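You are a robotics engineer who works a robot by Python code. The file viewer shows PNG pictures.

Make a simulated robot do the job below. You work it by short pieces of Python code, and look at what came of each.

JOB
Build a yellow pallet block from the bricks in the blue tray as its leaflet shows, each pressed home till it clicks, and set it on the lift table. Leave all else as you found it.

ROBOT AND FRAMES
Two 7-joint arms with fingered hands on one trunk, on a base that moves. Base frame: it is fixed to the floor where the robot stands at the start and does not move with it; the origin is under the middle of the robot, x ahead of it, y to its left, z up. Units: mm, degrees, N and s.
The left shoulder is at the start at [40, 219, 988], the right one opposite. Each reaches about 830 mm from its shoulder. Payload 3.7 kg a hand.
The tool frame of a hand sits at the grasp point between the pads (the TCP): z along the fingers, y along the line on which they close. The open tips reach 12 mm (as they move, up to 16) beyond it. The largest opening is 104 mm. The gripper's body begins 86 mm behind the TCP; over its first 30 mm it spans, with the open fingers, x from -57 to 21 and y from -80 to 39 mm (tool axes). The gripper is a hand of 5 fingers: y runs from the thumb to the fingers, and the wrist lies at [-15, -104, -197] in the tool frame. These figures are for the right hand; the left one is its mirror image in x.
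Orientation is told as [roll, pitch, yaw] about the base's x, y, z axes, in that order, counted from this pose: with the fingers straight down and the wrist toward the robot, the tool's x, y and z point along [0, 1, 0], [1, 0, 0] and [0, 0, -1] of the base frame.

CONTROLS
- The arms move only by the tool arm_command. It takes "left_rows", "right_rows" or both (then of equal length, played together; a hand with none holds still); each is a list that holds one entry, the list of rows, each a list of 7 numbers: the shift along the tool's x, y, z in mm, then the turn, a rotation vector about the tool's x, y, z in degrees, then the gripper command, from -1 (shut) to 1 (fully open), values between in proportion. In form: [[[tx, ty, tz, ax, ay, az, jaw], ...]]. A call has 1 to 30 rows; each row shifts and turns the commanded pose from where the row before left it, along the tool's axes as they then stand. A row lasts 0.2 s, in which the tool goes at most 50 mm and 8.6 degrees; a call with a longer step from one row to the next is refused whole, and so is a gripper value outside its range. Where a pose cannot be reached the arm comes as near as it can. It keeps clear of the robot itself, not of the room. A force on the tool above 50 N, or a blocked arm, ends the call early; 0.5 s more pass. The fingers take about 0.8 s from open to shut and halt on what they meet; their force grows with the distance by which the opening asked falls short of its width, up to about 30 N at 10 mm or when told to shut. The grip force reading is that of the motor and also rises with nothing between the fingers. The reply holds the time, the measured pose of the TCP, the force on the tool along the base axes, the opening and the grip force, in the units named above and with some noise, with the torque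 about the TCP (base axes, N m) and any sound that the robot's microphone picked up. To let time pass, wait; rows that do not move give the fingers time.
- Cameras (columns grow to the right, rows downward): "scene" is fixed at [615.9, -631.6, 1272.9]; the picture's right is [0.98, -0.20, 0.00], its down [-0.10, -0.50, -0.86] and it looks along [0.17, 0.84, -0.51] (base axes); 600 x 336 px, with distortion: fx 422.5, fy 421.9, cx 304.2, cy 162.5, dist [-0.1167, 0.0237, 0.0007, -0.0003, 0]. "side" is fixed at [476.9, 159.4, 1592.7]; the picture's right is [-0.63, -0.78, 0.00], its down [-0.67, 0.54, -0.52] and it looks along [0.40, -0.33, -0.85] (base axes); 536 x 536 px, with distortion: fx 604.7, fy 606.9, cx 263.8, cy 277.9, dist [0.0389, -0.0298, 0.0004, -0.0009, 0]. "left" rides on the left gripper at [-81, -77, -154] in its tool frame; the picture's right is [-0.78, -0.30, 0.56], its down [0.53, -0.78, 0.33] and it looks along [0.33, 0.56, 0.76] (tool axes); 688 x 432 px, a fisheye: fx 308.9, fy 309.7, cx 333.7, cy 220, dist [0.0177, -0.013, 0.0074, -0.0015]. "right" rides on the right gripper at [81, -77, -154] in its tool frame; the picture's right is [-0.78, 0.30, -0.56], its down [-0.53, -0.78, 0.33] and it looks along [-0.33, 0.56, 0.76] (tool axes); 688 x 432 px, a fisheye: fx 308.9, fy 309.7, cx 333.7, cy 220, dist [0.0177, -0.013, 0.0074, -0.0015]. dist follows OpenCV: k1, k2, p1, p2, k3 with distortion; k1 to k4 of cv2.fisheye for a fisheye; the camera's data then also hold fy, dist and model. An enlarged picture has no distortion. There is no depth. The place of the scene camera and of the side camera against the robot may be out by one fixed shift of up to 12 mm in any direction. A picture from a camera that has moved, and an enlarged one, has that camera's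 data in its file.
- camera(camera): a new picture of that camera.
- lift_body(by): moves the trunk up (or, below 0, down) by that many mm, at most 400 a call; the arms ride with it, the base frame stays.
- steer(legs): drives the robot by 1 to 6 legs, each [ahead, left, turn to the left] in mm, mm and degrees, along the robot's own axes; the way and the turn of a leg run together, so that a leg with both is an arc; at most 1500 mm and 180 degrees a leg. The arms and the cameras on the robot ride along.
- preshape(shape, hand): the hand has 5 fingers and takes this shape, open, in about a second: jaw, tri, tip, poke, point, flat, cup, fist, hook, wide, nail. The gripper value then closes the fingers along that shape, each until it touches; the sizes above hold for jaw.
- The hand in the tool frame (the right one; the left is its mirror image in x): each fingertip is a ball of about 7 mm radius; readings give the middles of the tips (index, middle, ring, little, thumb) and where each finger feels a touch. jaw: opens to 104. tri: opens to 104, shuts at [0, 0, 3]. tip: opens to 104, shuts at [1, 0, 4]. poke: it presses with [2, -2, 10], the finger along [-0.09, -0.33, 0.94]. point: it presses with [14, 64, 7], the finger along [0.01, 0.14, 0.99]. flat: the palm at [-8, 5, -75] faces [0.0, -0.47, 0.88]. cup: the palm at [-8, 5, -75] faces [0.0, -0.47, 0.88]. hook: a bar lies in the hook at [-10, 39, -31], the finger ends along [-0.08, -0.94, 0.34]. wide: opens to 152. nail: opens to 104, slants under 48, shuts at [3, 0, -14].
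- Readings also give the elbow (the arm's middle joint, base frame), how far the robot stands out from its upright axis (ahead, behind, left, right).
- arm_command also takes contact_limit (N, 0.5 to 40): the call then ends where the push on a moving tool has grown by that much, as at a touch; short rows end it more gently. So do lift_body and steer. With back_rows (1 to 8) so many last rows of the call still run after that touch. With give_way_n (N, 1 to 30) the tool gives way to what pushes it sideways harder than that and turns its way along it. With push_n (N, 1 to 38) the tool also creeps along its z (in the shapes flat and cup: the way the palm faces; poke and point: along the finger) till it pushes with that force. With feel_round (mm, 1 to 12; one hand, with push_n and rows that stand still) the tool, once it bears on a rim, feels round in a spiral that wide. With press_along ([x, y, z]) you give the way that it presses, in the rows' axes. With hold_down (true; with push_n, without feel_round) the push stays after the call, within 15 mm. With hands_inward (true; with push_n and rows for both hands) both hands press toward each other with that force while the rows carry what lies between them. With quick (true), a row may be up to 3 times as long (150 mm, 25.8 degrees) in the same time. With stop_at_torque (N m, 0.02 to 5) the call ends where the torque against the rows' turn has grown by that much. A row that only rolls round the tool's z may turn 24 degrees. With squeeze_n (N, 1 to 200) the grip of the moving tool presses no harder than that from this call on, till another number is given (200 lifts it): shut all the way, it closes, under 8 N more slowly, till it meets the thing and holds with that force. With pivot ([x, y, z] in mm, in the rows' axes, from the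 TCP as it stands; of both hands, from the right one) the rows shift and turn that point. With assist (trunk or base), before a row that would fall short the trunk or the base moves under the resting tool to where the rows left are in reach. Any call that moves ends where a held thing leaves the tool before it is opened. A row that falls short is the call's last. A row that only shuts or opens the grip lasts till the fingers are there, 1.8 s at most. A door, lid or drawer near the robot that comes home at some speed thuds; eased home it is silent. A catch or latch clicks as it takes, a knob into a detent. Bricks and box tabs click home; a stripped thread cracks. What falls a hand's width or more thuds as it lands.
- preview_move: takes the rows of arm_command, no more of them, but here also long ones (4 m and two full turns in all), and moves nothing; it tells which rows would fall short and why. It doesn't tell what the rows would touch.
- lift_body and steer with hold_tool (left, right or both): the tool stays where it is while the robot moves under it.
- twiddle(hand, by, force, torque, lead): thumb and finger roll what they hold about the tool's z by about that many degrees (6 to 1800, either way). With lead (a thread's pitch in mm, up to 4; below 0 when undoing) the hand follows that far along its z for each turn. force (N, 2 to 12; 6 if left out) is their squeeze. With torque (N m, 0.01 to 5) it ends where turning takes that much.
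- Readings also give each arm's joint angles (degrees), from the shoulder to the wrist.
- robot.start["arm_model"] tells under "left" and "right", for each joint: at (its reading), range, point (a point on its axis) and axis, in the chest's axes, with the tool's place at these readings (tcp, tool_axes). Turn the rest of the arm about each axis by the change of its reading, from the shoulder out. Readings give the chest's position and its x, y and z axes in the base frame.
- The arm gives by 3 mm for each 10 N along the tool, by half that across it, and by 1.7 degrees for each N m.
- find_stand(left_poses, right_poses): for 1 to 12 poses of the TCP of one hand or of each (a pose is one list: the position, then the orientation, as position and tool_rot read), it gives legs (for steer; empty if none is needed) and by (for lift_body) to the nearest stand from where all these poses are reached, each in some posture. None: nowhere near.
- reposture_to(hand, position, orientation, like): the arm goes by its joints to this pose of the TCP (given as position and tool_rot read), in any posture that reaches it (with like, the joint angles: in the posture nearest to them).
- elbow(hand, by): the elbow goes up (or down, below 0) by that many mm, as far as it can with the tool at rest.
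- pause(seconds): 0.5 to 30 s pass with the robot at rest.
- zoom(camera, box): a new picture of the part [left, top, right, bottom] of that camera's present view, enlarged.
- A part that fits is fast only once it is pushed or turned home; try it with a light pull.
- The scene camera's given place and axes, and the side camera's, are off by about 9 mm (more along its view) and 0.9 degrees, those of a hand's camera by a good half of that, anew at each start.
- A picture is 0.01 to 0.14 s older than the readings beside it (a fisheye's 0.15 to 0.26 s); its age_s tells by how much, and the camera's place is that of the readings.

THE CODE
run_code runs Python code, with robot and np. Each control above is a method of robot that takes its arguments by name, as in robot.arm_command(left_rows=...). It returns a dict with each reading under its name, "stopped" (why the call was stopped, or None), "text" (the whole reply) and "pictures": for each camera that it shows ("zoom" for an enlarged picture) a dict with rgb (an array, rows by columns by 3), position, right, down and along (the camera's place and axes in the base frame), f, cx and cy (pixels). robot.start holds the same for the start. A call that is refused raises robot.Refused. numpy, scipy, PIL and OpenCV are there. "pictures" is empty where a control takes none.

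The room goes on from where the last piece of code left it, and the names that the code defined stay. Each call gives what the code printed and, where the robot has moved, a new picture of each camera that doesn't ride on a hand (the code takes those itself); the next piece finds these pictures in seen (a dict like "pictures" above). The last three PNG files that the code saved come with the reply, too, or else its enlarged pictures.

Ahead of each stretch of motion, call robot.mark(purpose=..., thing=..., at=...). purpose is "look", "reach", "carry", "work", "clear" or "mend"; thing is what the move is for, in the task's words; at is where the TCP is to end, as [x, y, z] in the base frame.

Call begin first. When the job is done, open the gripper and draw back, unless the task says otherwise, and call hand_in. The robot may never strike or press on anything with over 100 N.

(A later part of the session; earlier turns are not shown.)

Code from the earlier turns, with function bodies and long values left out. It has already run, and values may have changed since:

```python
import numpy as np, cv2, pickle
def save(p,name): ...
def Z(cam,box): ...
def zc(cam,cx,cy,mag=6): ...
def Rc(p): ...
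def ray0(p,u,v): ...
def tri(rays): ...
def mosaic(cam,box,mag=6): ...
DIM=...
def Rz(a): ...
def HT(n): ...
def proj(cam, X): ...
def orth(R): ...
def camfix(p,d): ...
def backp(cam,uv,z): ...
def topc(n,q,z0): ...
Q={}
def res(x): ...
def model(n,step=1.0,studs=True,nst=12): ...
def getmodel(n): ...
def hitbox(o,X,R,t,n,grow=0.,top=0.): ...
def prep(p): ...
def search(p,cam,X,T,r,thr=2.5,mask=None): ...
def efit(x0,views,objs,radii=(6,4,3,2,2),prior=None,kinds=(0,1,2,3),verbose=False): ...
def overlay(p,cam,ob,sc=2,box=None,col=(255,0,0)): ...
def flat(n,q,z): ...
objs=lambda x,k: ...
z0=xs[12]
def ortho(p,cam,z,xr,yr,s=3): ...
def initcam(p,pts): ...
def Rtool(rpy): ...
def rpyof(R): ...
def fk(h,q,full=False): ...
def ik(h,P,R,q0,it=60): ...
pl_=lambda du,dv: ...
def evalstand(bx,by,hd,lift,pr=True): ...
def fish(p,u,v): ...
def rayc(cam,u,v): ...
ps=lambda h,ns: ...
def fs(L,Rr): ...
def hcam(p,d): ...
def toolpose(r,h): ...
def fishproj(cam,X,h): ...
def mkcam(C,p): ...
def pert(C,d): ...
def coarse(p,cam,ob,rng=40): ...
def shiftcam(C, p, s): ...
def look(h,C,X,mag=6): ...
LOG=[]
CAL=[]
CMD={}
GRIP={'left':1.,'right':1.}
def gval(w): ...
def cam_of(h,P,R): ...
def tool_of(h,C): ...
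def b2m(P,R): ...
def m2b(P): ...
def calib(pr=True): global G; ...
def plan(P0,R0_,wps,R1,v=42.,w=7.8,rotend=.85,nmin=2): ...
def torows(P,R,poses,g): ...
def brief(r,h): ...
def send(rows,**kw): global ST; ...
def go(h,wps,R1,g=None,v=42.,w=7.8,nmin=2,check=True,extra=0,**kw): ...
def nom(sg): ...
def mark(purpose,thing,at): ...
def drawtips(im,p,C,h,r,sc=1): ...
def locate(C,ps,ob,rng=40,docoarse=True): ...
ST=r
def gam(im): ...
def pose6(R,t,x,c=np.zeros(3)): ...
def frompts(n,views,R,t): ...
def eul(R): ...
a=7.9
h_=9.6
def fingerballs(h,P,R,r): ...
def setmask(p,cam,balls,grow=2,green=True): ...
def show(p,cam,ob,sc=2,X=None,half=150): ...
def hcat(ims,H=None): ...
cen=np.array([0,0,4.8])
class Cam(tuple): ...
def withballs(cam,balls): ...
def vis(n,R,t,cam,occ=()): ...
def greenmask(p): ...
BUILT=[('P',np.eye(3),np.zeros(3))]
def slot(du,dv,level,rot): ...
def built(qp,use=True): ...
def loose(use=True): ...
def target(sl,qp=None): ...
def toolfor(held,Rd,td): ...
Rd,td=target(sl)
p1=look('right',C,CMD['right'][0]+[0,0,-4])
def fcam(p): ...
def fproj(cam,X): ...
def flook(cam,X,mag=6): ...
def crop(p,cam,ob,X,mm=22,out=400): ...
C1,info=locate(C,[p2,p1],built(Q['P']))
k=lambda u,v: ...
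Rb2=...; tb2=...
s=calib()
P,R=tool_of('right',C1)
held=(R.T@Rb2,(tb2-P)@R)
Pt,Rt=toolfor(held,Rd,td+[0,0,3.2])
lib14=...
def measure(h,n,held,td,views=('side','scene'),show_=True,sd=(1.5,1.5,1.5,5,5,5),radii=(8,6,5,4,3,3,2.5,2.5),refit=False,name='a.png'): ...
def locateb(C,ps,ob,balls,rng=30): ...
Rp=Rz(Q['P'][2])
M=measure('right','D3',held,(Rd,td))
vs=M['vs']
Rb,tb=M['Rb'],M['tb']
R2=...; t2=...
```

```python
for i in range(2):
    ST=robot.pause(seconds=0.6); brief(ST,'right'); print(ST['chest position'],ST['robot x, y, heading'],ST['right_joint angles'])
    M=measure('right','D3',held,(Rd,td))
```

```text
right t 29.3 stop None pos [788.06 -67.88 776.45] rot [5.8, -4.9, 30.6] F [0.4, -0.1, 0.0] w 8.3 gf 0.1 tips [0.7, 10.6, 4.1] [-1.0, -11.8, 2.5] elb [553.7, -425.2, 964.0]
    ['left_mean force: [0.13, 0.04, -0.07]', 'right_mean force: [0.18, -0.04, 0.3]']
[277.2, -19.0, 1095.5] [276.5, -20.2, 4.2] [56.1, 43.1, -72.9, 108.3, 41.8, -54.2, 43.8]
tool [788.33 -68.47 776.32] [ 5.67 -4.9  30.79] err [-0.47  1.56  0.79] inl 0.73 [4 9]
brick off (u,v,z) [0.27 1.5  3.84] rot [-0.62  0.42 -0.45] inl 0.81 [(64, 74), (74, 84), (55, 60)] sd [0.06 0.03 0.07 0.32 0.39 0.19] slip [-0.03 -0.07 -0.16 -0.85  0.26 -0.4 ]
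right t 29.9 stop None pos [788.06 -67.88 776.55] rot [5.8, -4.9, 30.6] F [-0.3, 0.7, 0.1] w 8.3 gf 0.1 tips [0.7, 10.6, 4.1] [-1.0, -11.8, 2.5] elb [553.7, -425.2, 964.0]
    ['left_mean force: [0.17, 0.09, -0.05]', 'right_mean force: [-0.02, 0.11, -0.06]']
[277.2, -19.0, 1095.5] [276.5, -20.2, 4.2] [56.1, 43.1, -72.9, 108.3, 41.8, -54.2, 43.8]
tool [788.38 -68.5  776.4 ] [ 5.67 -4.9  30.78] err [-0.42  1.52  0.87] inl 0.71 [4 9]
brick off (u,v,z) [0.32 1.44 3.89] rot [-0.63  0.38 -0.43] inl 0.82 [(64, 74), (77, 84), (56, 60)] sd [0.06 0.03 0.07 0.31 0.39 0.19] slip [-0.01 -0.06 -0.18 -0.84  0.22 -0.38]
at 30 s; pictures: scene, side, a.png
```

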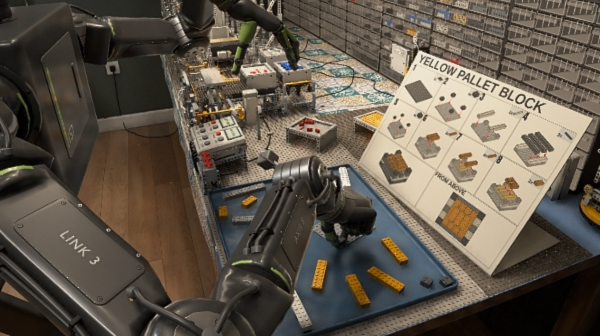

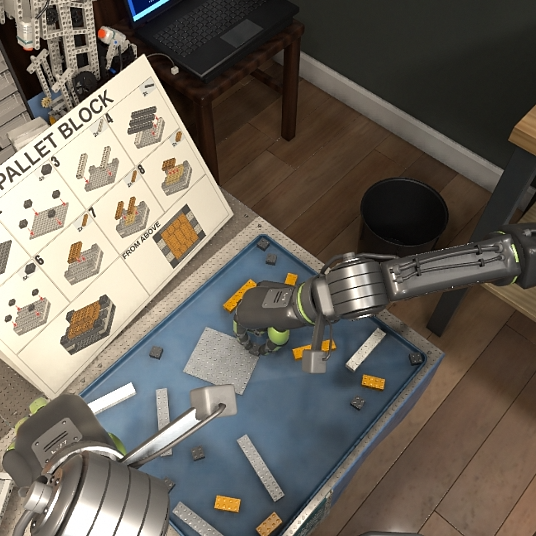

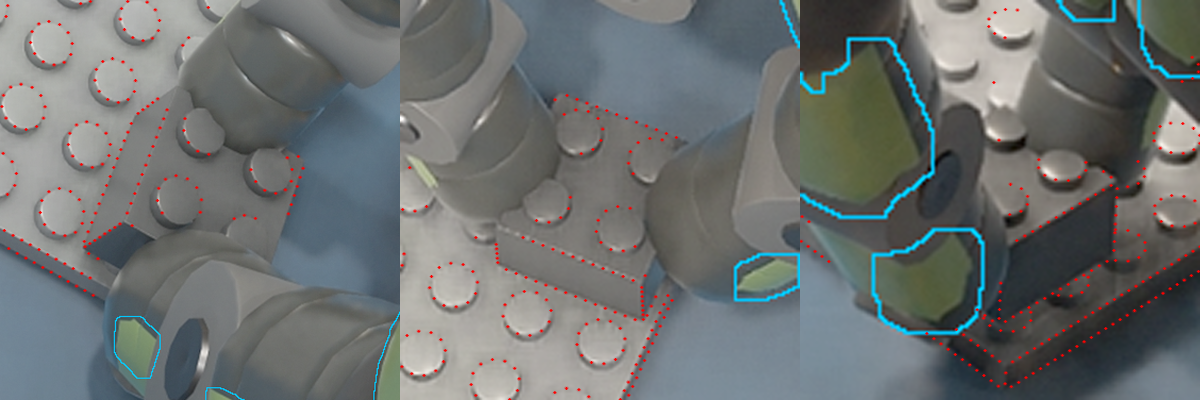

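```python
CAL[:]=[(h,P,R,C,w*.3) for h,P,R,C,w in CAL]
CAL.append(('right',*toolpose(ST,'right'),M['C'],1.))
held=M['held']; CMD['right']=(M['P'],M['R'])
Pt,Rt=toolfor(held,Rd,td+[0,0,1.9]); print(Pt,rpyof(Rt))
r=go('right',[Pt],Rt,nmin=2)
ST=robot.pause(seconds=0.5); brief(ST,'right')
M=measure('right','D3',held,(Rd,td))
```

```text
[788.78 -70.08 774.4 ] [ 6.28 -5.31 31.16]
right t 30.8 stop None pos [786.97 -68.89 774.25] rot [6.1, -5.3, 31.4] F [0.7, -0.2, 0.9] w 8.3 gf 0.0 tips [0.9, 12.1, 4.4] [-0.7, -12.8, 2.7] elb [547.4, -426.0, 962.8]
    ["right joints allow a turn about the tool's z of: [140.0, -190.0]"]
right t 31.5 stop None pos [786.97 -69.09 774.05] rot [6.1, -5.2, 31.4] F [0.1, -0.9, 0.9] w 7.8 gf 0.1 tips [0.9, 12.1, 4.4] [-0.1, -13.3, 2.7] elb [547.4, -426.0, 962.8]
    ['left_mean force: [-0.14, -0.16, 0.12]', 'right_mean force: [0.28, -0.4, 1.23]']
tool [787.72 -69.7  774.32] [ 6.09 -5.18 31.57] err [-1.07  0.38 -0.08] inl 0.73 [ 8 -1]
brick off (u,v,z) [-1.    2.2   1.67] rot [-0.75 -0.09  5.96] inl 0.86 [(81, 91), (91, 103), (66, 68)] sd [0.06 0.03 0.06 0.28 0.35 0.19] slip [-0.91  1.14 -0.15 -0.36 -0.47  5.57]
at 33 s; pictures: scene, side, a.png
```

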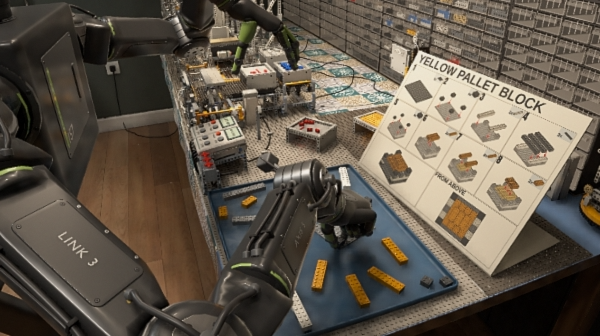

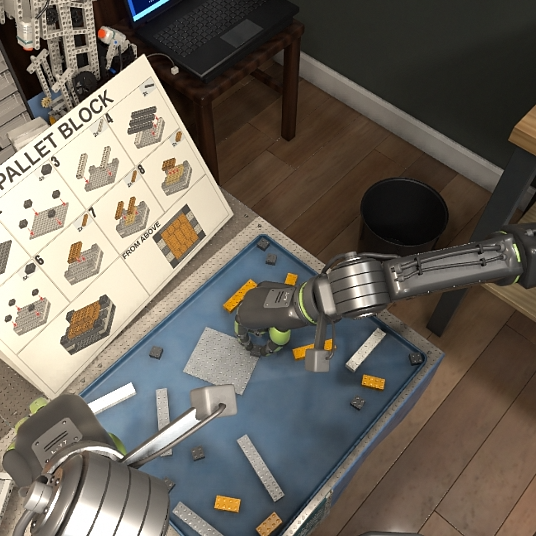

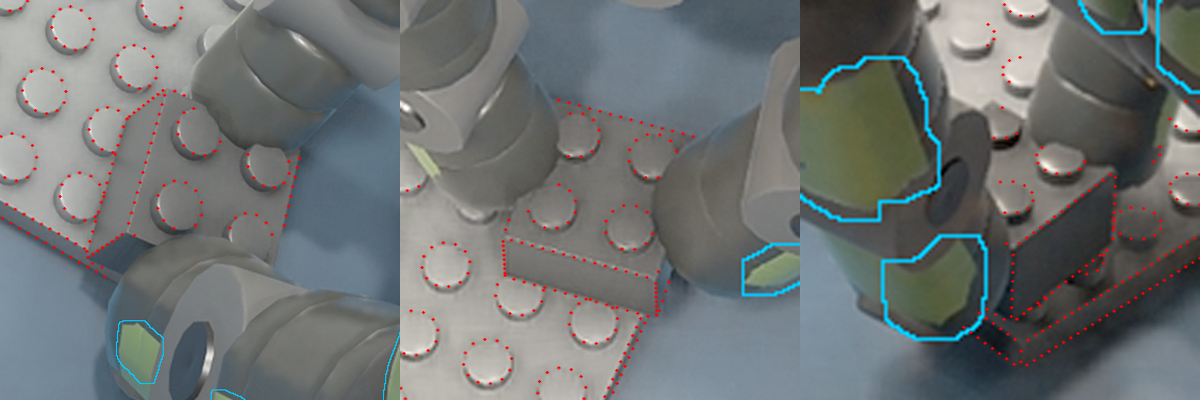

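```python
vs=M['vs']; Rb,tb=M['Rb'],M['tb']
pf=[flook('side',np.r_[Q['P'][:2],z0]),flook('scene',np.r_[Q['P'][:2],z0])]
balls=fingerballs('right',M['P'],M['R'],ST)
for p in pf: greenmask(p)
for sub in (pf[:1],pf[1:],pf):
    x,info=efit(Q['P'],[(p,lambda x,p=p:withballs(fcam(p),balls)) for p in sub],lambda x,k:built(x)+[('D3',Rb,tb,False)],radii=(6,4,3,2,2)); print(x-Q['P'],info['inl'])
print('tips in brick frame',[(M['P']+M['R']@np.array(ST['right_fingertips'][k])-tb)@Rb for k in (0,4)])
save(hcat([cv2.resize(gam(vs[2][0]['rgb'])[86:246,220:380],(640,640),interpolation=cv2.INTER_CUBIC),cv2.resize(gam(vs[0][0]['rgb'])[184:504,184:504],(640,640),interpolation=cv2.INTER_CUBIC)]),'a.png')
for rows,kw,r in LOG: print(np.array(rows['right'])[:,:6].sum(0),r['right_position'],r['right_tool_rot'],r['chest position'],r['right_joint angles'])
```

```text
[-0.03  0.06 -0.01] 0.7056043214044565
[-0.09  0.05 -0.08] 0.6701902748414377
[-0.04  0.06 -0.02] 0.7114197530864198
tips in brick frame [array([11.57, -0.74,  9.93]), array([-13.89,  -0.45,   9.25])]
[ 58.32 -30.17 228.98  -0.12   0.03  25.59] [768.4, -108.1, 790.3] [-0.1, 0.1, -21.4] [277.6, -18.4, 1095.0] [53.8, 29.8, -67.3, 111.1, 23.4, -104.6, 88.0]
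[-1.93  1.29 22.92 -0.09  0.06  0.  ] [769.4, -113.2, 766.8] [-0.1, 0.1, -21.4] [277.6, -18.4, 1095.0] [51.5, 30.3, -68.5, 109.4, 21.1, -101.4, 88.3]
[ 1.52 -0.81  0.37 -0.07  0.13 -0.06] [767.6, -111.7, 766.5] [0.0, -0.1, -21.6] [277.1, -18.6, 1095.1] [51.5, 30.1, -68.5, 109.4, 21.0, -101.5, 88.4]
[  0.   0. -18.   0.   0.   0.] [766.7, -112.3, 783.6] [0.0, -0.1, -21.5] [277.2, -18.6, 1095.1] [53.3, 30.4, -68.0, 110.6, 22.9, -103.1, 88.3]
[ 37.45   5.48   9.28  -5.22   3.03 -36.55] [777.5, -75.1, 774.5] [1.3, -6.1, 14.8] [277.2, -18.9, 1095.5] [54.0, 38.2, -72.7, 112.4, 25.0, -71.4, 63.2]
[0. 0. 0. 0. 0. 0.] [777.5, -75.2, 774.6] [1.3, -6.1, 14.8] [277.2, -18.9, 1095.5] [53.9, 38.1, -72.7, 112.4, 25.0, -71.5, 63.3]
[  0.22  -0.13   1.97   2.22   5.89 -15.7 ] [778.5, -72.8, 773.8] [5.8, -4.9, 30.6] [277.2, -19.0, 1095.5] [56.1, 43.1, -72.9, 108.3, 41.8, -54.2, 43.8]
[-1.76 -0.64  1.78 -0.36  0.65 -0.41] [777.3, -73.8, 771.5] [6.1, -5.3, 31.4] [277.1, -19.1, 1095.5] [55.8, 43.7, -72.9, 108.0, 42.6, -52.6, 42.6]
at 36 s; pictures: a.png
```

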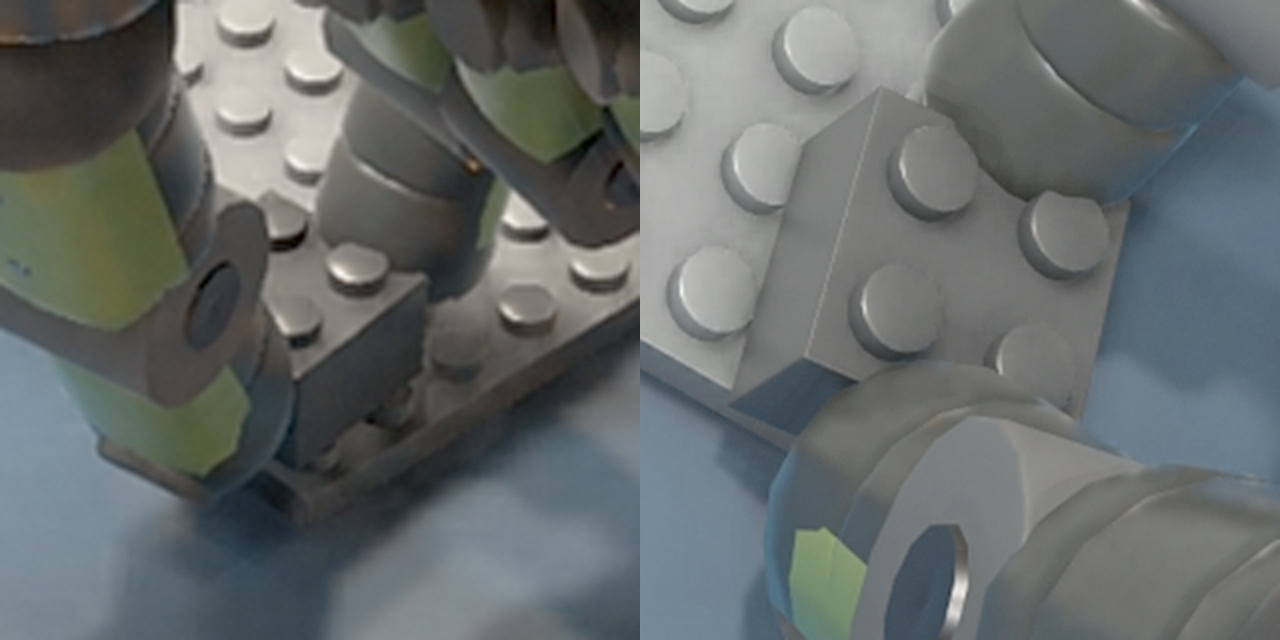

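```python
pn=look('right',cam_of('right',*CMD['right']),tb+[0,0,6])
def warp(p,ref):
    s=ref['f']/p['f']; return cv2.warpAffine(p['rgb'],np.array([[s,0,ref['cx']-s*p['cx']],[0,s,ref['cy']-s*p['cy']]]),(688,688))
A=gam(p1['rgb']);B=gam(warp(pn,p1))
mix=np.stack([A[...,1],B[...,1],B[...,1]],-1)
save(hcat([A[100:560,130:560],B[100:560,130:560],mix[100:560,130:560]]),'a.png')
```

```text
at 39 s; pictures: a.png
```

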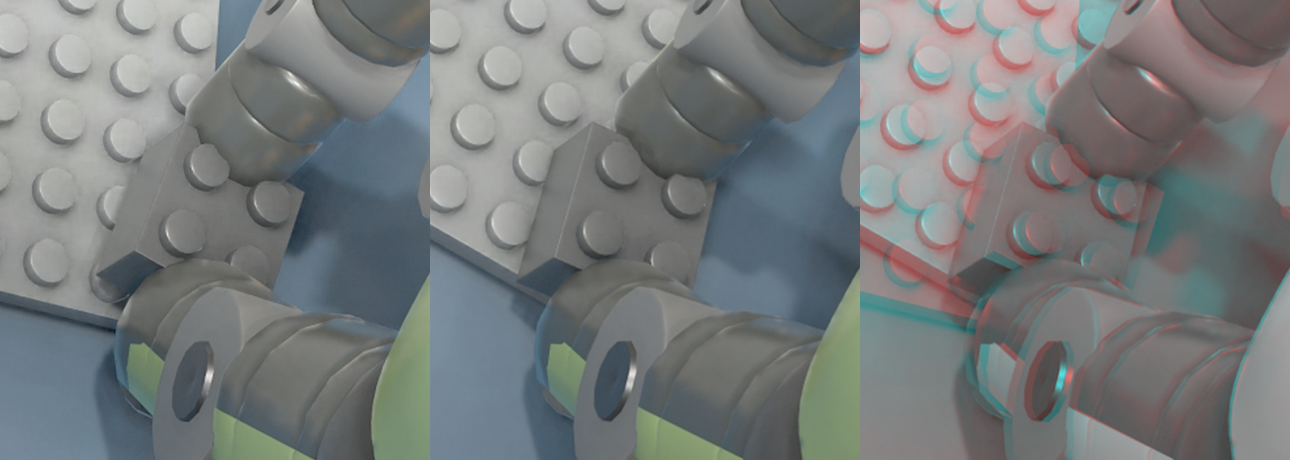

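```python
mark('mend','dark grey 2x2 brick',M['P']+[0,0,3.5])
held=M['held']; P,R=CMD['right']=(M['P'],M['R'])
poses=[(P,R),(P,R),(P+[0,0,1.5],R),(P+[0,0,3.5],R)]
r=send({'right':torows(P,R,poses,gval(4.5))}); CMD['right']=poses[-1]
ST=robot.pause(seconds=0.5); brief(ST,'right')
M=measure('right','D3',held,(Rd,td))
```

```text
right t 41.2 stop None pos [788.06 -69.08 777.15] rot [6.1, -5.3, 31.4] F [-0.2, -0.5, 0.3] w 3.8 gf 1.6 tips [0.2, 9.2, 3.9] [0.2, -10.9, 3.5] elb [545.9, -425.3, 966.7]
    ['right_touch: [[1.4, 6.5, 4.2], -, -, -, [0.2, -6.8, 2.7]]', "right joints allow a turn about the tool's z of: [140.0, -190.0]"]
right t 41.7 stop None pos [788.06 -69.28 777.15] rot [6.1, -5.3, 31.4] F [0.0, 0.2, 0.8] w 6.1 gf 4.2 tips [0.8, 9.7, 3.9] [0.6, -12.5, 2.8] elb [545.9, -425.3, 966.7]
    ['left_mean force: [0.03, 0.23, 0.53]', 'right_mean force: [0.0, -0.13, 0.22]', 'right_touch: [[0.8, 7.5, 4.2], -, -, -, [0.4, -8.1, 2.3]]']
tool [788.52 -69.98 777.64] [ 6.06 -5.21 31.59] err [ 0.8  -0.27 -0.18] inl 0.75 [-4  0]
brick off (u,v,z) [-0.57  0.81  5.63] rot [-0.94 -0.95  6.42] inl 0.84 [(62, 70), (74, 84), (58, 64)] sd [0.06 0.03 0.07 0.33 0.46 0.23] slip [ 0.18 -0.76  0.65  0.34 -0.78  0.44]
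at 42 s; pictures: scene, side, a.png
```

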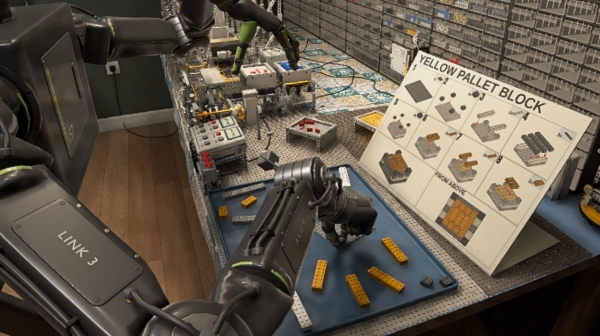

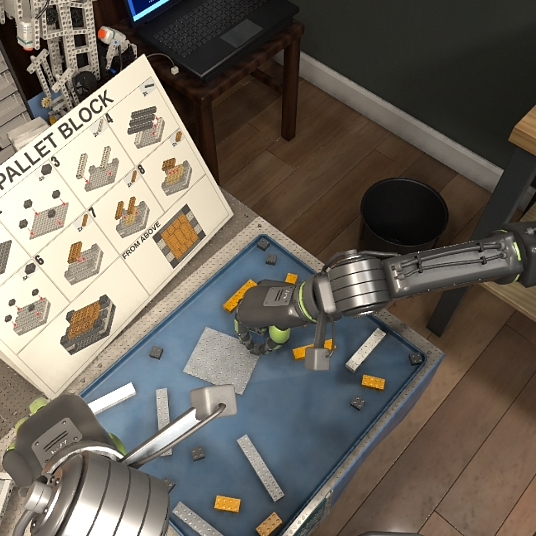

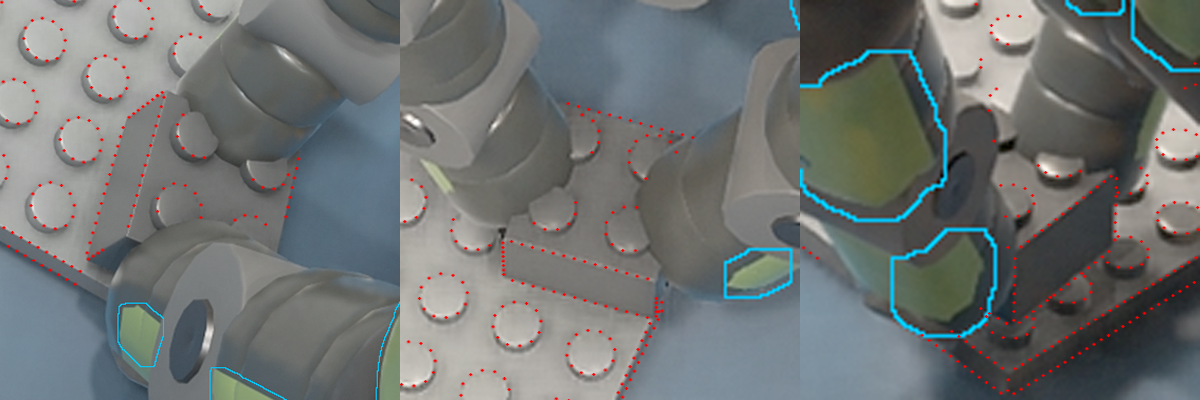

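```python
mark('carry','dark grey 2x2 brick',M['P']-[0,0,5.5])
held=M['held']; CMD['right']=(M['P'],M['R']); CAL.append(('right',*toolpose(ST,'right'),M['C'],1.))
Pt,Rt=toolfor(held,Rd,td+[0,0,3.6]); print(Pt,rpyof(Rt))
r=go('right',[Pt],Rt,nmin=3)
ST=robot.pause(seconds=0.5); brief(ST,'right')
M=measure('right','D3',held,(Rd,td))
print('tips in brick frame',[(M['P']+M['R']@np.array(ST['right_fingertips'][k])-M['tb'])@M['Rb'] for k in (0,4)])
```

```text
[789.59 -70.45 775.6 ] [ 6.94 -4.2  25.11]
right t 42.8 stop None pos [790.17 -69.08 774.75] rot [7.3, -4.0, 24.8] F [0.1, -0.5, -0.1] w 5.0 gf 0.9 tips [1.0, 8.3, 3.5] [-1.0, -12.0, 2.6] elb [549.9, -421.2, 959.4]
    ['right_touch: [[1.0, 7.1, 3.9], -, -, -, [0.4, -8.5, 3.1]]', "right joints allow a turn about the tool's z of: [140.0, -190.0]"]
right t 43.3 stop None pos [789.17 -70.08 775.85] rot [7.2, -4.0, 24.8] F [0.2, -0.1, 1.0] w 5.0 gf 2.6 tips [1.0, 8.3, 3.5] [-0.3, -10.8, 2.8] elb [549.4, -423.0, 958.3]
    ['left_mean force: [-0.04, -0.02, -0.11]', 'right_mean force: [0.08, 0.43, -0.08]', 'right_touch: [[1.4, 8.6, 4.0], -, -, -, [0.1, -7.9, 2.8]]']
tool [789.96 -71.31 775.1 ] [ 7.16 -3.93 25.  ] err [ 0.36 -0.86 -0.5 ] inl 0.71 [-4 -4]
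brick off (u,v,z) [-0.01 -0.47  3.22] rot [ 1.63  0.39 -0.05] inl 0.84 [(58, 67), (64, 73), (49, 54)] sd [0.07 0.03 0.07 0.35 0.51 0.22] slip [-0.01  0.32  0.12  1.16  0.79  0.03]
tips in brick frame [array([ 7.92, -0.04,  9.64]), array([-11.22,  -0.16,   8.73])]
at 43 s; pictures: scene, side, a.png
```

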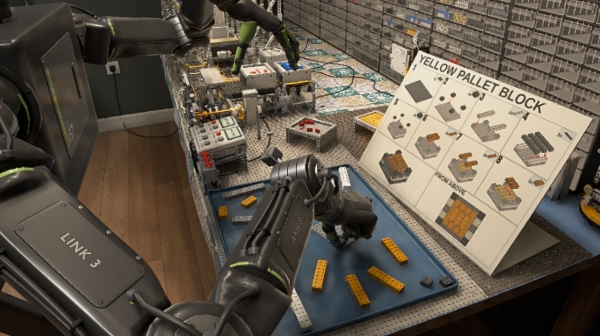

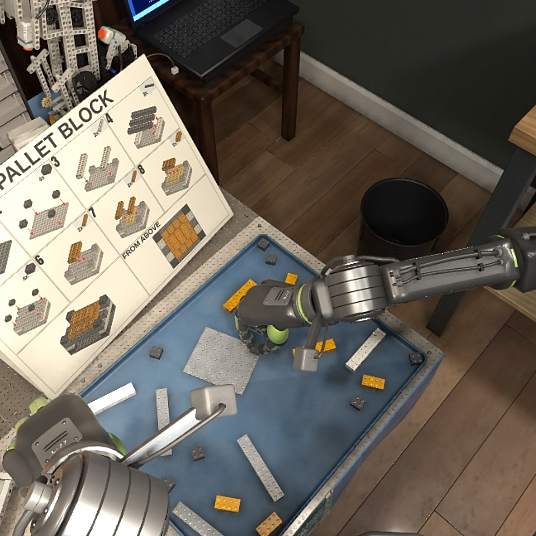

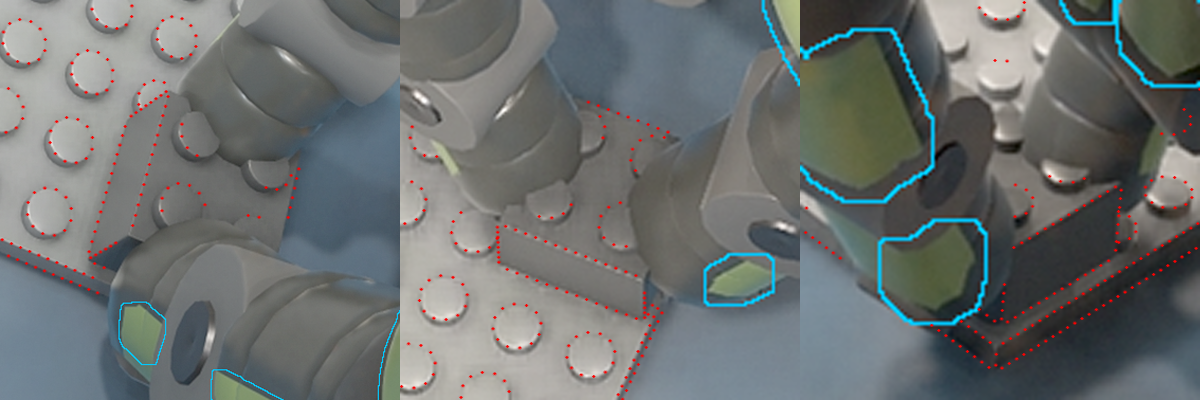

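```python
mark('work','dark grey 2x2 brick',M['P']-[0,0,3.2])
held=M['held']; P,R=CMD['right']=(M['P'],M['R']); CAL.append(('right',*toolpose(ST,'right'),M['C'],1.))
d=Rp@[0,.25,0]
poses=[(P+d-[0,0,z],R) for z in (.8,1.6,2.4,3.2,4,5,6,7)]
r=send({'right':torows(P,R,poses,GRIP['right'])},contact_limit=12); CMD['right']=b2m(*toolpose(r,'right'))
ST=robot.pause(seconds=0.5); brief(ST,'right')
P,R=CMD['right']; held2=(R.T@Rd,(td+[0,0,.8]-P)@R)
M=measure('right','D3',held2,(Rd,td))
```

```text
right t 45.4 stop None pos [789.78 -72.48 770.25] rot [7.1, -4.6, 24.6] F [2.7, -2.0, 5.1] w 6.6 gf 5.6 tips [0.9, 8.2, 3.8] [-0.3, -10.8, 2.8] elb [550.0, -419.0, 957.8]
    ['right_touch: [[0.6, 7.3, 4.0], -, -, -, [-0.1, -9.1, 2.5]]', "right joints allow a turn about the tool's z of: [140.0, -190.0]"]
right t 45.9 stop None pos [787.67 -72.29 770.25] rot [7.1, -4.4, 24.8] F [0.3, -5.8, 8.9] w 6.3 gf 5.8 tips [0.9, 8.2, 3.8] [-0.8, -10.9, 2.9] elb [548.5, -420.2, 955.5]
    ['left_mean force: [-0.12, -0.12, -0.28]', 'right_mean force: [0.64, -3.84, 6.44]']
tool [789.22 -71.73 770.02] [ 7.05 -4.27 24.71] err [-0.56  0.76 -0.23] inl 0.73 [6 1]
brick off (u,v,z) [ 0.63  0.68 -0.36] rot [-1.36 -7.28  3.85] inl 0.53 [(17, 59), (33, 63), (9, 17)] sd [0.18 0.15 0.19 1.3  1.57 0.74] slip [ 0.24 -0.08 -0.97  2.71 -7.25  3.79]
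at 46 s; pictures: scene, side, a.png
```

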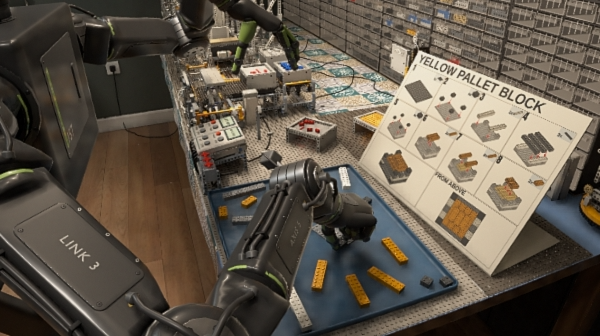

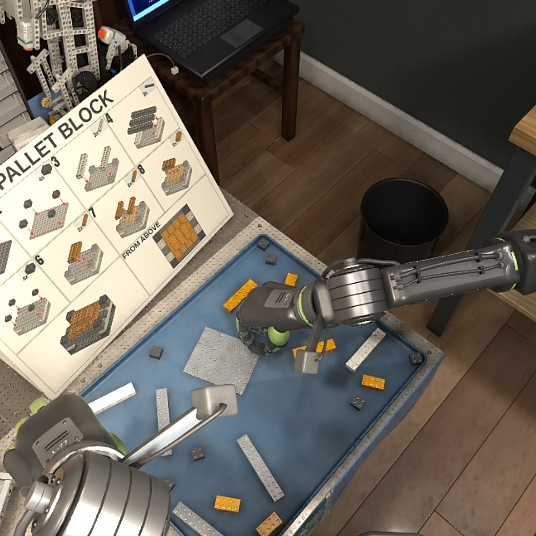

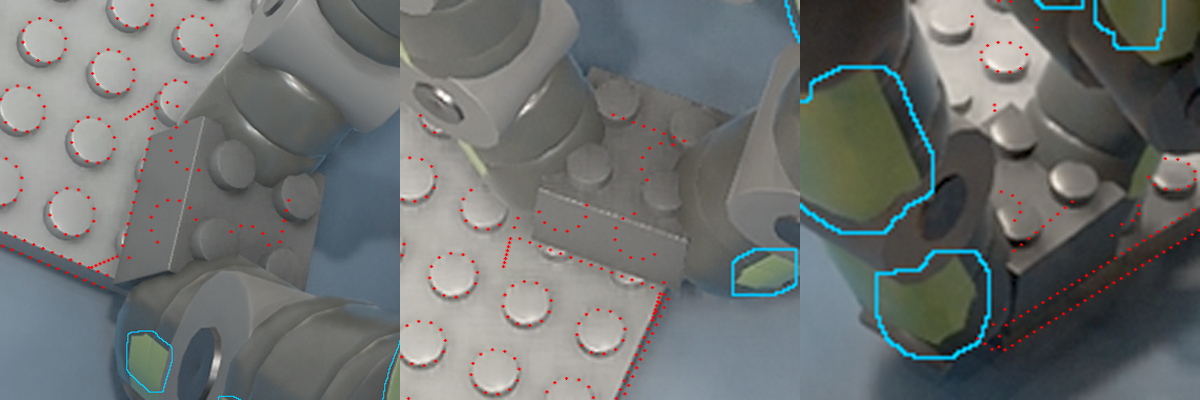

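```python
vs=M['vs']
save(hcat([cv2.resize(gam(vs[0][0]['rgb'])[194:494,194:494],(600,600),interpolation=cv2.INTER_CUBIC),cv2.resize(gam(vs[1][0]['rgb'])[168:368,168:368],(600,600),interpolation=cv2.INTER_CUBIC),cv2.resize(gam(vs[2][0]['rgb'])[91:241,225:375],(600,600),interpolation=cv2.INTER_CUBIC)]),'a.png')
print(ST['text'])
```

```text
time_s: 45.9
left_position: [688.3, 182.7, 1014.8]
left_tool_rot: [0.0, 0.0, 4.1]
left_contact_force: [-0.2, 0.1, 0.0]
left_mean force: [-0.12, -0.12, -0.28]
left_ft_torque: [0.01, -0.02, -0.02]
left_gripper_width: 103.9
left_gripper_force: 0.0
left_shape: jaw
left_fingertips: [[-5.5, 58.1, 3.6], [11.2, 58.8, 4.8], [28.3, 59.9, 0.3], [42.9, 57.4, -19.1], [0.6, -58.9, 2.0]]
left_joint angles: [72.7, 41.5, -42.3, 127.9, 61.1, -115.4, 63.0]
left_elbow: [524.4, 415.2, 1034.8]
right_position: [778.0, -77.2, 767.5]
right_tool_rot: [7.1, -4.4, 24.8]
right_contact_force: [0.3, -5.8, 8.9]
right_mean force: [0.64, -3.84, 6.44]
right_ft_torque: [-0.08, -0.22, -0.09]
right_gripper_width: 6.3
right_gripper_force: 5.8
right_shape: tip
right_fingertips: [[0.9, 8.2, 3.8], [-8.3, -3.8, -57.4], [-25.0, -5.4, -64.2], [-37.6, -5.4, -69.0], [-0.8, -10.9, 2.9]]
right_joint angles: [54.0, 42.5, -71.5, 108.4, 38.1, -56.8, 50.2]
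right_elbow: [548.5, -420.2, 955.5]
trunk travel left (down, up): [-333.0, 139.0]
robot x, y, heading: [276.5, -20.2, 4.2]
stands out: [544.0, 383.0, 495.0, 491.0]
chest position: [277.6, -19.2, 1095.5]
chest axes: [[0.9975, 0.0713, -0.0011], [-0.0713, 0.9975, 0.0003], [0.0011, -0.0003, 1.0]]
at 46 s; pictures: a.png
```

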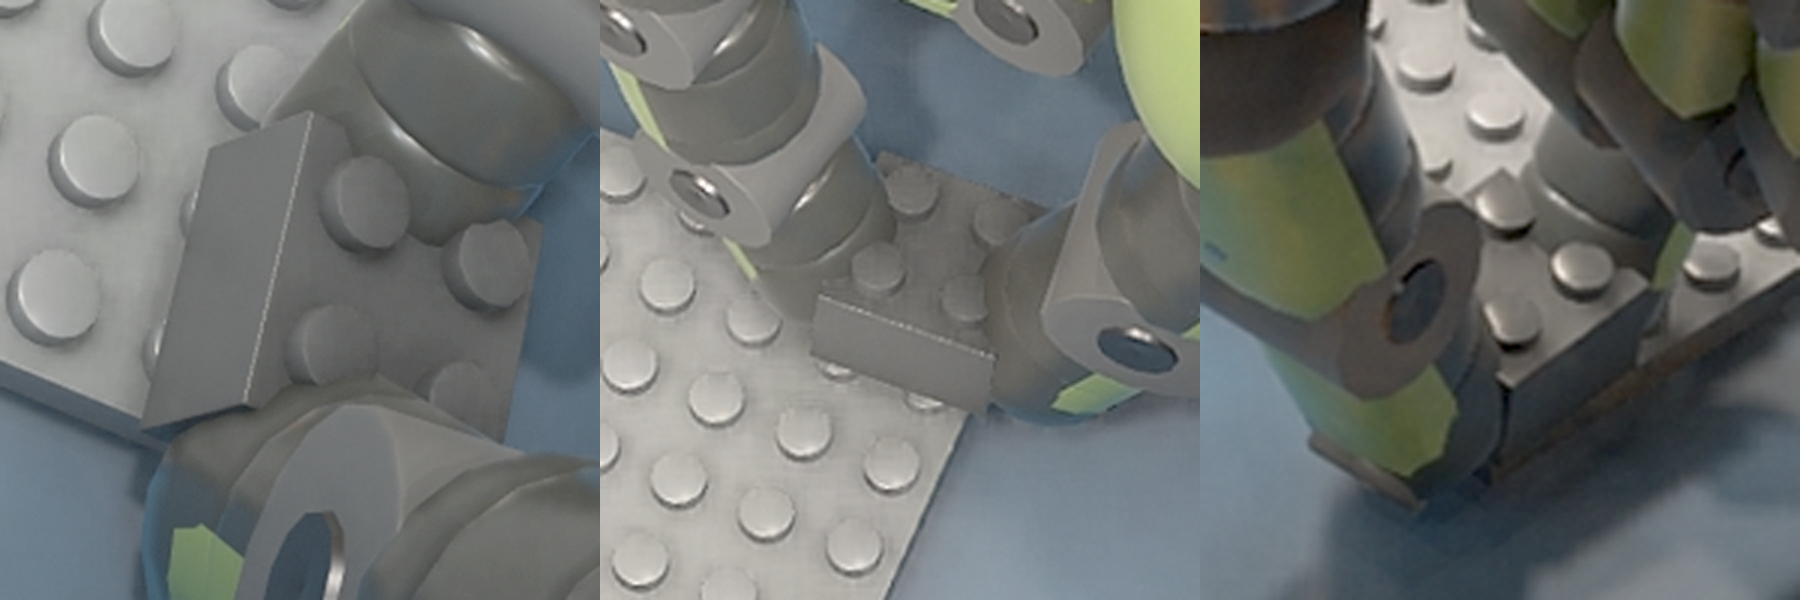

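```python
Rb,tb,f=frompts('D3',[(vs[0][1](0),[((a,a,h_),(194+312/2,194+112/2)),((a,a,0),(194+209/2,194+149/2)),((-a,a,0),(194+143/2,194+427/2)),((-a,a,h_),(194+245/2,194+402/2)),((a,-a,h_),(194+543/2,194+225/2))]),
 (vs[1][1](0),[((a,a,h_),(168+219/3,168+293/3)),((-a,a,h_),(168+394/3,168+356/3)),((a,-a,h_),(168+282/3,168+151/3))]),
 (vs[2][1](0),[((-a,-a,h_),(225+309/4,91+385/4)),((a,-a,h_),(225+447/4,91+283/4))])],Rd,td)
x,info=efit(np.zeros(6),vs,lambda x,k:[('D3',*pose6(Rb,tb,x,cen),True)]+built(Q['P'],False),radii=(5,4,3,3,2.5,2.5),prior=lambda x:x/np.array([1.5,1.5,1.5,3,3,3]))
Rb,tb=pose6(Rb,tb,x,cen); print((tb-td)@Rp,eul(Rd.T@Rb),info['inl'])
print('tips in brick frame',[(M['P']+M['R']@np.array(ST['right_fingertips'][k])-tb)@Rb for k in (0,4)])
print('tips in slot frame',[(M['P']+M['R']@np.array(ST['right_fingertips'][k])-td)@Rd for k in (0,4)])
print('brick bottom corners z',[round((tb+Rb@[i*a,j*a,0]-td)[2],2) for i,j in ((1,1),(1,-1),(-1,1),(-1,-1))])
pf=[flook('side',np.r_[Q['P'][:2],z0]),flook('scene',np.r_[Q['P'][:2],z0])]
x,info=efit(Q['P'],[(p,lambda x,p=p:withballs(fcam(p),balls)) for p in pf],lambda x,k:built(x)+[('D3',Rb,tb,False)],radii=(6,4,3,2,2)); print(x-Q['P'],info['inl'])
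save(hcat([crop(p,cf(0),[('D3',Rb,tb,True)],tb+[0,0,6],18) for p,cf in vs]),'a.png')
```

```text
[-1.5  -1.19  1.87] [ 9.87 -2.37  2.29] 0.6265060240963856
tips in brick frame [array([8.79, 0.84, 5.16]), array([-10.41,   1.21,   5.15])]
tips in slot frame [array([ 7.06, -0.9 ,  7.46]), array([-12.12,  -1.31,   6.71])]
brick bottom corners z [np.float64(3.55), np.float64(0.84), np.float64(2.89), np.float64(0.19)]
[0.14 0.03 0.15] 0.7169609416800428
at 46 s; pictures: a.png
```

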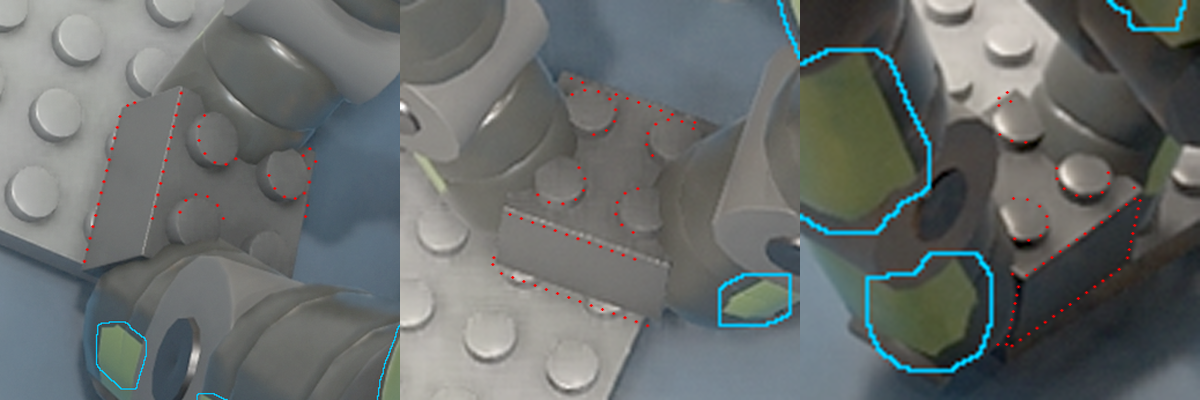

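```python
pf=[flook('side',tb+[0,0,6]),flook('scene',tb+[0,0,6])]
for p in pf: greenmask(p)
v2=[(p,lambda x,p=p:withballs(fcam(p),balls)) for p in pf]
balls=fingerballs('right',M['P'],M['R'],ST)
best=None
for dx in ([0,0,0],[.5,-1,0],[.5,-1,1],[0,-1.5,0]):
    x,info=efit(np.r_[dx,0,0,0],v2,lambda x,k:[('D3',*pose6(Rb,tb,x,cen),True)]+built(Q['P'],False),radii=(5,4,3,3,2,2),prior=lambda x:x/np.array([3,3,3,5,5,5]))
    R2,t2=pose6(Rb,tb,x,cen); print((t2-td)@Rp,eul(Rd.T@R2),info['inl'],[round((t2+R2@[i*a,j*a,0]-td)[2],2) for i,j in ((1,1),(1,-1),(-1,1),(-1,-1))])
    if best is None or info['inl']>best[0]: best=(info['inl'],R2,t2)
_,R2,t2=best
save(hcat([crop(p,cf(0),[('D3',R2,t2,True)]+built(Q['P']),tb+[0,0,4],18,600) for p,cf in v2]),'a.png')
```

```text
[-1.47 -1.66  2.34] [ 9.57 -2.96  2.89] 0.8292682926829268 [np.float64(4.06), np.float64(1.43), np.float64(3.24), np.float64(0.62)]
[-1.47 -1.66  2.34] [ 9.56 -2.94  2.88] 0.8145161290322581 [np.float64(4.06), np.float64(1.44), np.float64(3.25), np.float64(0.62)]
[-1.47 -1.66  2.34] [ 9.56 -2.94  2.89] 0.8211382113821138 [np.float64(4.06), np.float64(1.43), np.float64(3.24), np.float64(0.62)]
[-1.46 -1.67  2.33] [ 9.52 -3.01  2.98] 0.8387096774193549 [np.float64(4.05), np.float64(1.44), np.float64(3.22), np.float64(0.61)]
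at 46 s; pictures: a.png
```

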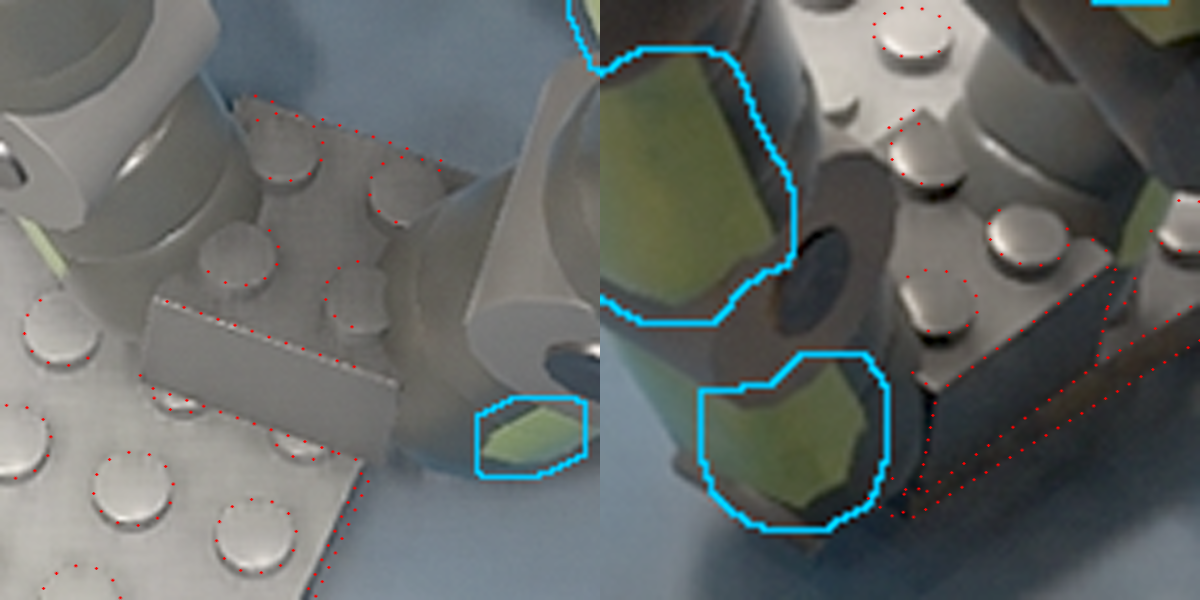

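```python
mark('mend','dark grey 2x2 brick',M['P']+[0,0,18])
P,R=CMD['right']=(M['P']-[0,0,1.9],M['R'])
R1=Rtool([0,0,28.9]); top=td+[0,0,1.7+9.6+1.7]
poses=[(P+[0,0,3],R),(P+[0,0,3.2],R),(P+[0,0,3.2],R),(P+[0,0,8],R)]+plan(P+[0,0,8],R,[top+[0,0,18]],R1,w=4)
g=[GRIP['right'],gval(14),gval(22)]+[gval(22)]*(len(poses)-3)
r=send({'right':torows(P,R,poses,g)}); CMD['right']=poses[-1]
ST=robot.pause(seconds=0.5); brief(ST,'right')
P,R=CMD['right']; held2=(R.T@Rd,(td+Rp@[-1.3,-1,1.7]-P)@R)
M=measure('right','D3',held2,(Rd,td),sd=(3,3,3,5,5,5),radii=(12,10,8,6,5,4,3,3,2.5))
```

```text
right t 48.7 stop None pos [788.86 -68.97 790.85] rot [0.5, 0.3, 29.0] F [0.4, -0.1, 0.5] w 21.6 gf 0.0 tips [0.1, 19.3, 4.5] [-0.5, -18.6, 2.4] elb [575.3, -408.6, 974.7]
    ["right joints allow a turn about the tool's z of: [140.0, -190.0]"]
right t 49.2 stop None pos [788.96 -68.87 790.75] rot [0.5, 0.2, 29.0] F [0.2, 0.6, 1.2] w 21.6 gf 0.1 tips [0.1, 19.3, 4.5] [-0.5, -18.6, 2.4] elb [575.3, -408.6, 974.7]
    ['left_mean force: [0.08, 0.37, -0.11]', 'right_mean force: [-0.2, -0.16, -0.32]']
tool [788.47 -71.2  790.09] [ 0.45  0.34 25.86] err [-1.24 -1.62 -0.44] inl 0.65 [-14 -13]
brick off (u,v,z) [-4.83 -0.08  3.  ] rot [5.49 3.78 0.6 ] inl 0.48 [(22, 119), (47, 128), (84, 118)] sd [0.09 0.07 0.11 0.63 0.68 0.51] slip [-1.51  0.33  1.71  2.87  5.39  3.45]
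at 49 s; pictures: scene, side, a.png
```

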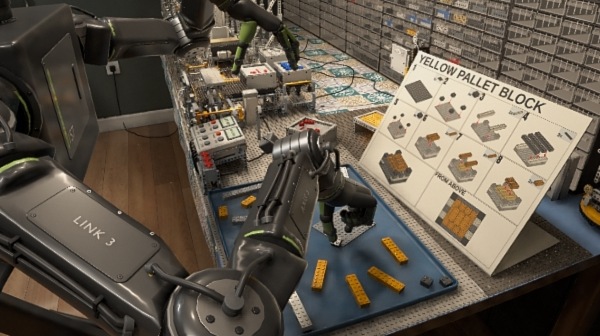

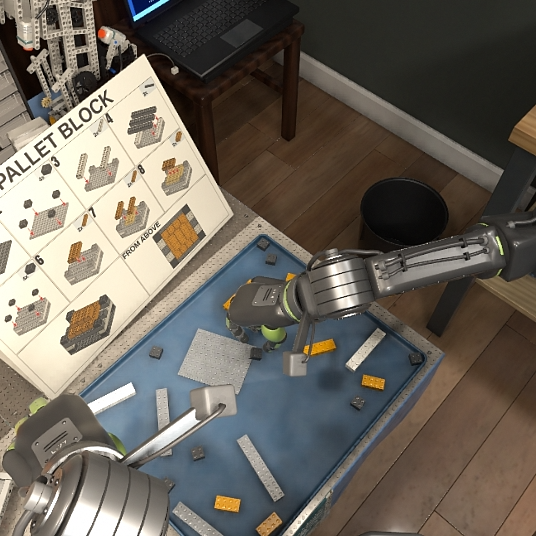

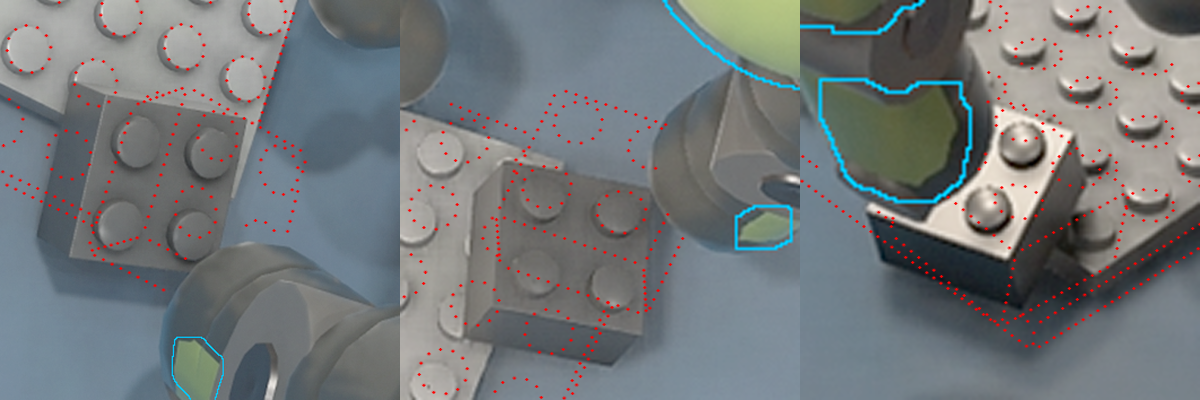

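```python
lib15=r'''
def edgemaps(p):
    if 'E' not in p:
        F=prep(p); gx=cv2.Sobel(F,cv2.CV_32F,1,0)/8; gy=cv2.Sobel(F,cv2.CV_32F,0,1)/8; E=[]
        for i in range(8):
            a=i*np.pi/8; G_=np.minimum(np.linalg.norm(gx*np.cos(a)+gy*np.sin(a),axis=2),8); E.append(cv2.GaussianBlur(G_,(0,0),1.6)-cv2.GaussianBlur(G_,(0,0),5.))
        p['E']=np.array(E)
        if 'mask' in p: p['E']*=p['mask']
    return p['E']
def gridfind(views,obfun,q0,dxy=12,dyaw=10,st=.6,sa=1.5):
    """views: (pic,cam); obfun(q)-> objects; the fitted ones move with q=(x,y,yaw)"""
    ob=obfun(q0); D=[]; c=np.array([q0[0],q0[1],0])
    for p,cam in views:
        X=[];T=[];Wt=[]
        for j,(n,R,t,use) in enumerate(ob):
            if not use: continue
            P,Tn,_,_,K=getmodel(n); ok=vis(n,R,t,cam,[(m,Ro,to) for i,(m,Ro,to,_) in enumerate(ob) if i!=j])
            if (K==3).sum()>300: ok&=(K!=3)|(np.arange(len(K))%5==0)
            X.append(P[ok]@R.T+t);T.append(Tn[ok]@R.T);Wt.append(np.where(K[ok]==3,.5,1.))
        D.append((edgemaps(p),cam,np.vstack(X)-c,np.vstack(T),np.concatenate(Wt)))
    g=np.arange(-dxy,dxy+.01,st); off=np.stack(np.meshgrid(g,g,[0.],indexing='ij'),-1).reshape(-1,1,3); best=(-1e9,)
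    for a in np.arange(-dyaw,dyaw+.01,sa):
        sc=0
        for E,cam,X,T,Wt in D:
            if len(X)==0: continue
            Xr=X@Rz(a).T+c; tt=proj(cam,Xr+.1*T@Rz(a).T)-proj(cam,Xr); b=np.round(np.arctan2(tt[:,0],-tt[:,1])/(np.pi/8)).astype(int)%8
            uv=proj(cam,Xr[None]+off).round().astype(int); H,W=E.shape[1:]; ins=(uv[...,0]>=0)&(uv[...,0]<W)&(uv[...,1]>=0)&(uv[...,1]<H)
            sc=sc+(E[b[None],np.clip(uv[...,1],0,H-1),np.clip(uv[...,0],0,W-1)]*ins*Wt).sum(1)
        i=np.argmax(sc)
        if sc[i]>best[0]: best=(sc[i],np.array([q0[0]+off[i,0,0],q0[1]+off[i,0,1],q0[2]+a]))
    q,info=efit(best[1],[(p,lambda x,cam=cam:cam) for p,cam in views],lambda x,k:obfun(x),radii=(5,4,3,2.5,2))
    return q,info
def allballs(hs=('right','left')):
    return sum([fingerballs(h,*CMD[h],ST) for h in hs],[])
def findplate(dxy=6,dyaw=4,extra=(),pics=False,more=()):
    X=np.r_[Q['P'][:2],z0+BUILT[-1][2][2]/2]; pf=[flook('side',X,5),flook('scene',X,5)]; b=allballs()
    for p in pf: greenmask(p)
    vs=[(p,withballs(fcam(p),b)) for p in pf]+list(more)
    q,info=gridfind(vs,lambda q:built(q)+list(extra),Q['P'],dxy,dyaw)
    print('plate',q,'moved',q-Q['P'],'inl',round(info['inl'],2),len(info['f'])); Q['P']=q
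    if pics: save(hcat([show(p,c,built(q),1) for p,c in vs]),'b.png')
    return vs
'''
exec(lib15)
vp=findplate(14,12,pics=True)
X=np.r_[td[:2],z0+8]
pf=[flook('side',X),flook('scene',X)]; ph=look('right',cam_of('right',*CMD['right']),X); pw=look('right',cam_of('right',*CMD['right']),np.r_[Q['P'][:2],z0],4)
C1,info=locateb(cam_of('right',*CMD['right']),[pw,ph],built(Q['P']),allballs(('right',))); print(tool_of('right',C1)[0],rpyof(tool_of('right',C1)[1]),info['inl'])
save(hcat([cv2.resize(gam(ph['rgb'])[194:494,144:444],(600,600),interpolation=cv2.INTER_CUBIC),cv2.resize(gam(pf[0]['rgb'])[193:343,193:343],(600,600),interpolation=cv2.INTER_CUBIC),cv2.resize(gam(pf[1]['rgb'])[91:241,200:350],(600,600),interpolation=cv2.INTER_CUBIC)]),'a.png')
```

```text
plate [813.97 -14.86  32.23] moved [4.7  7.38 3.35] inl 0.77 2343
[789.24 -69.26 790.14] [ 0.39  0.3  29.18] 0.7114347357065803
at 49 s; pictures: b.png, a.png
```

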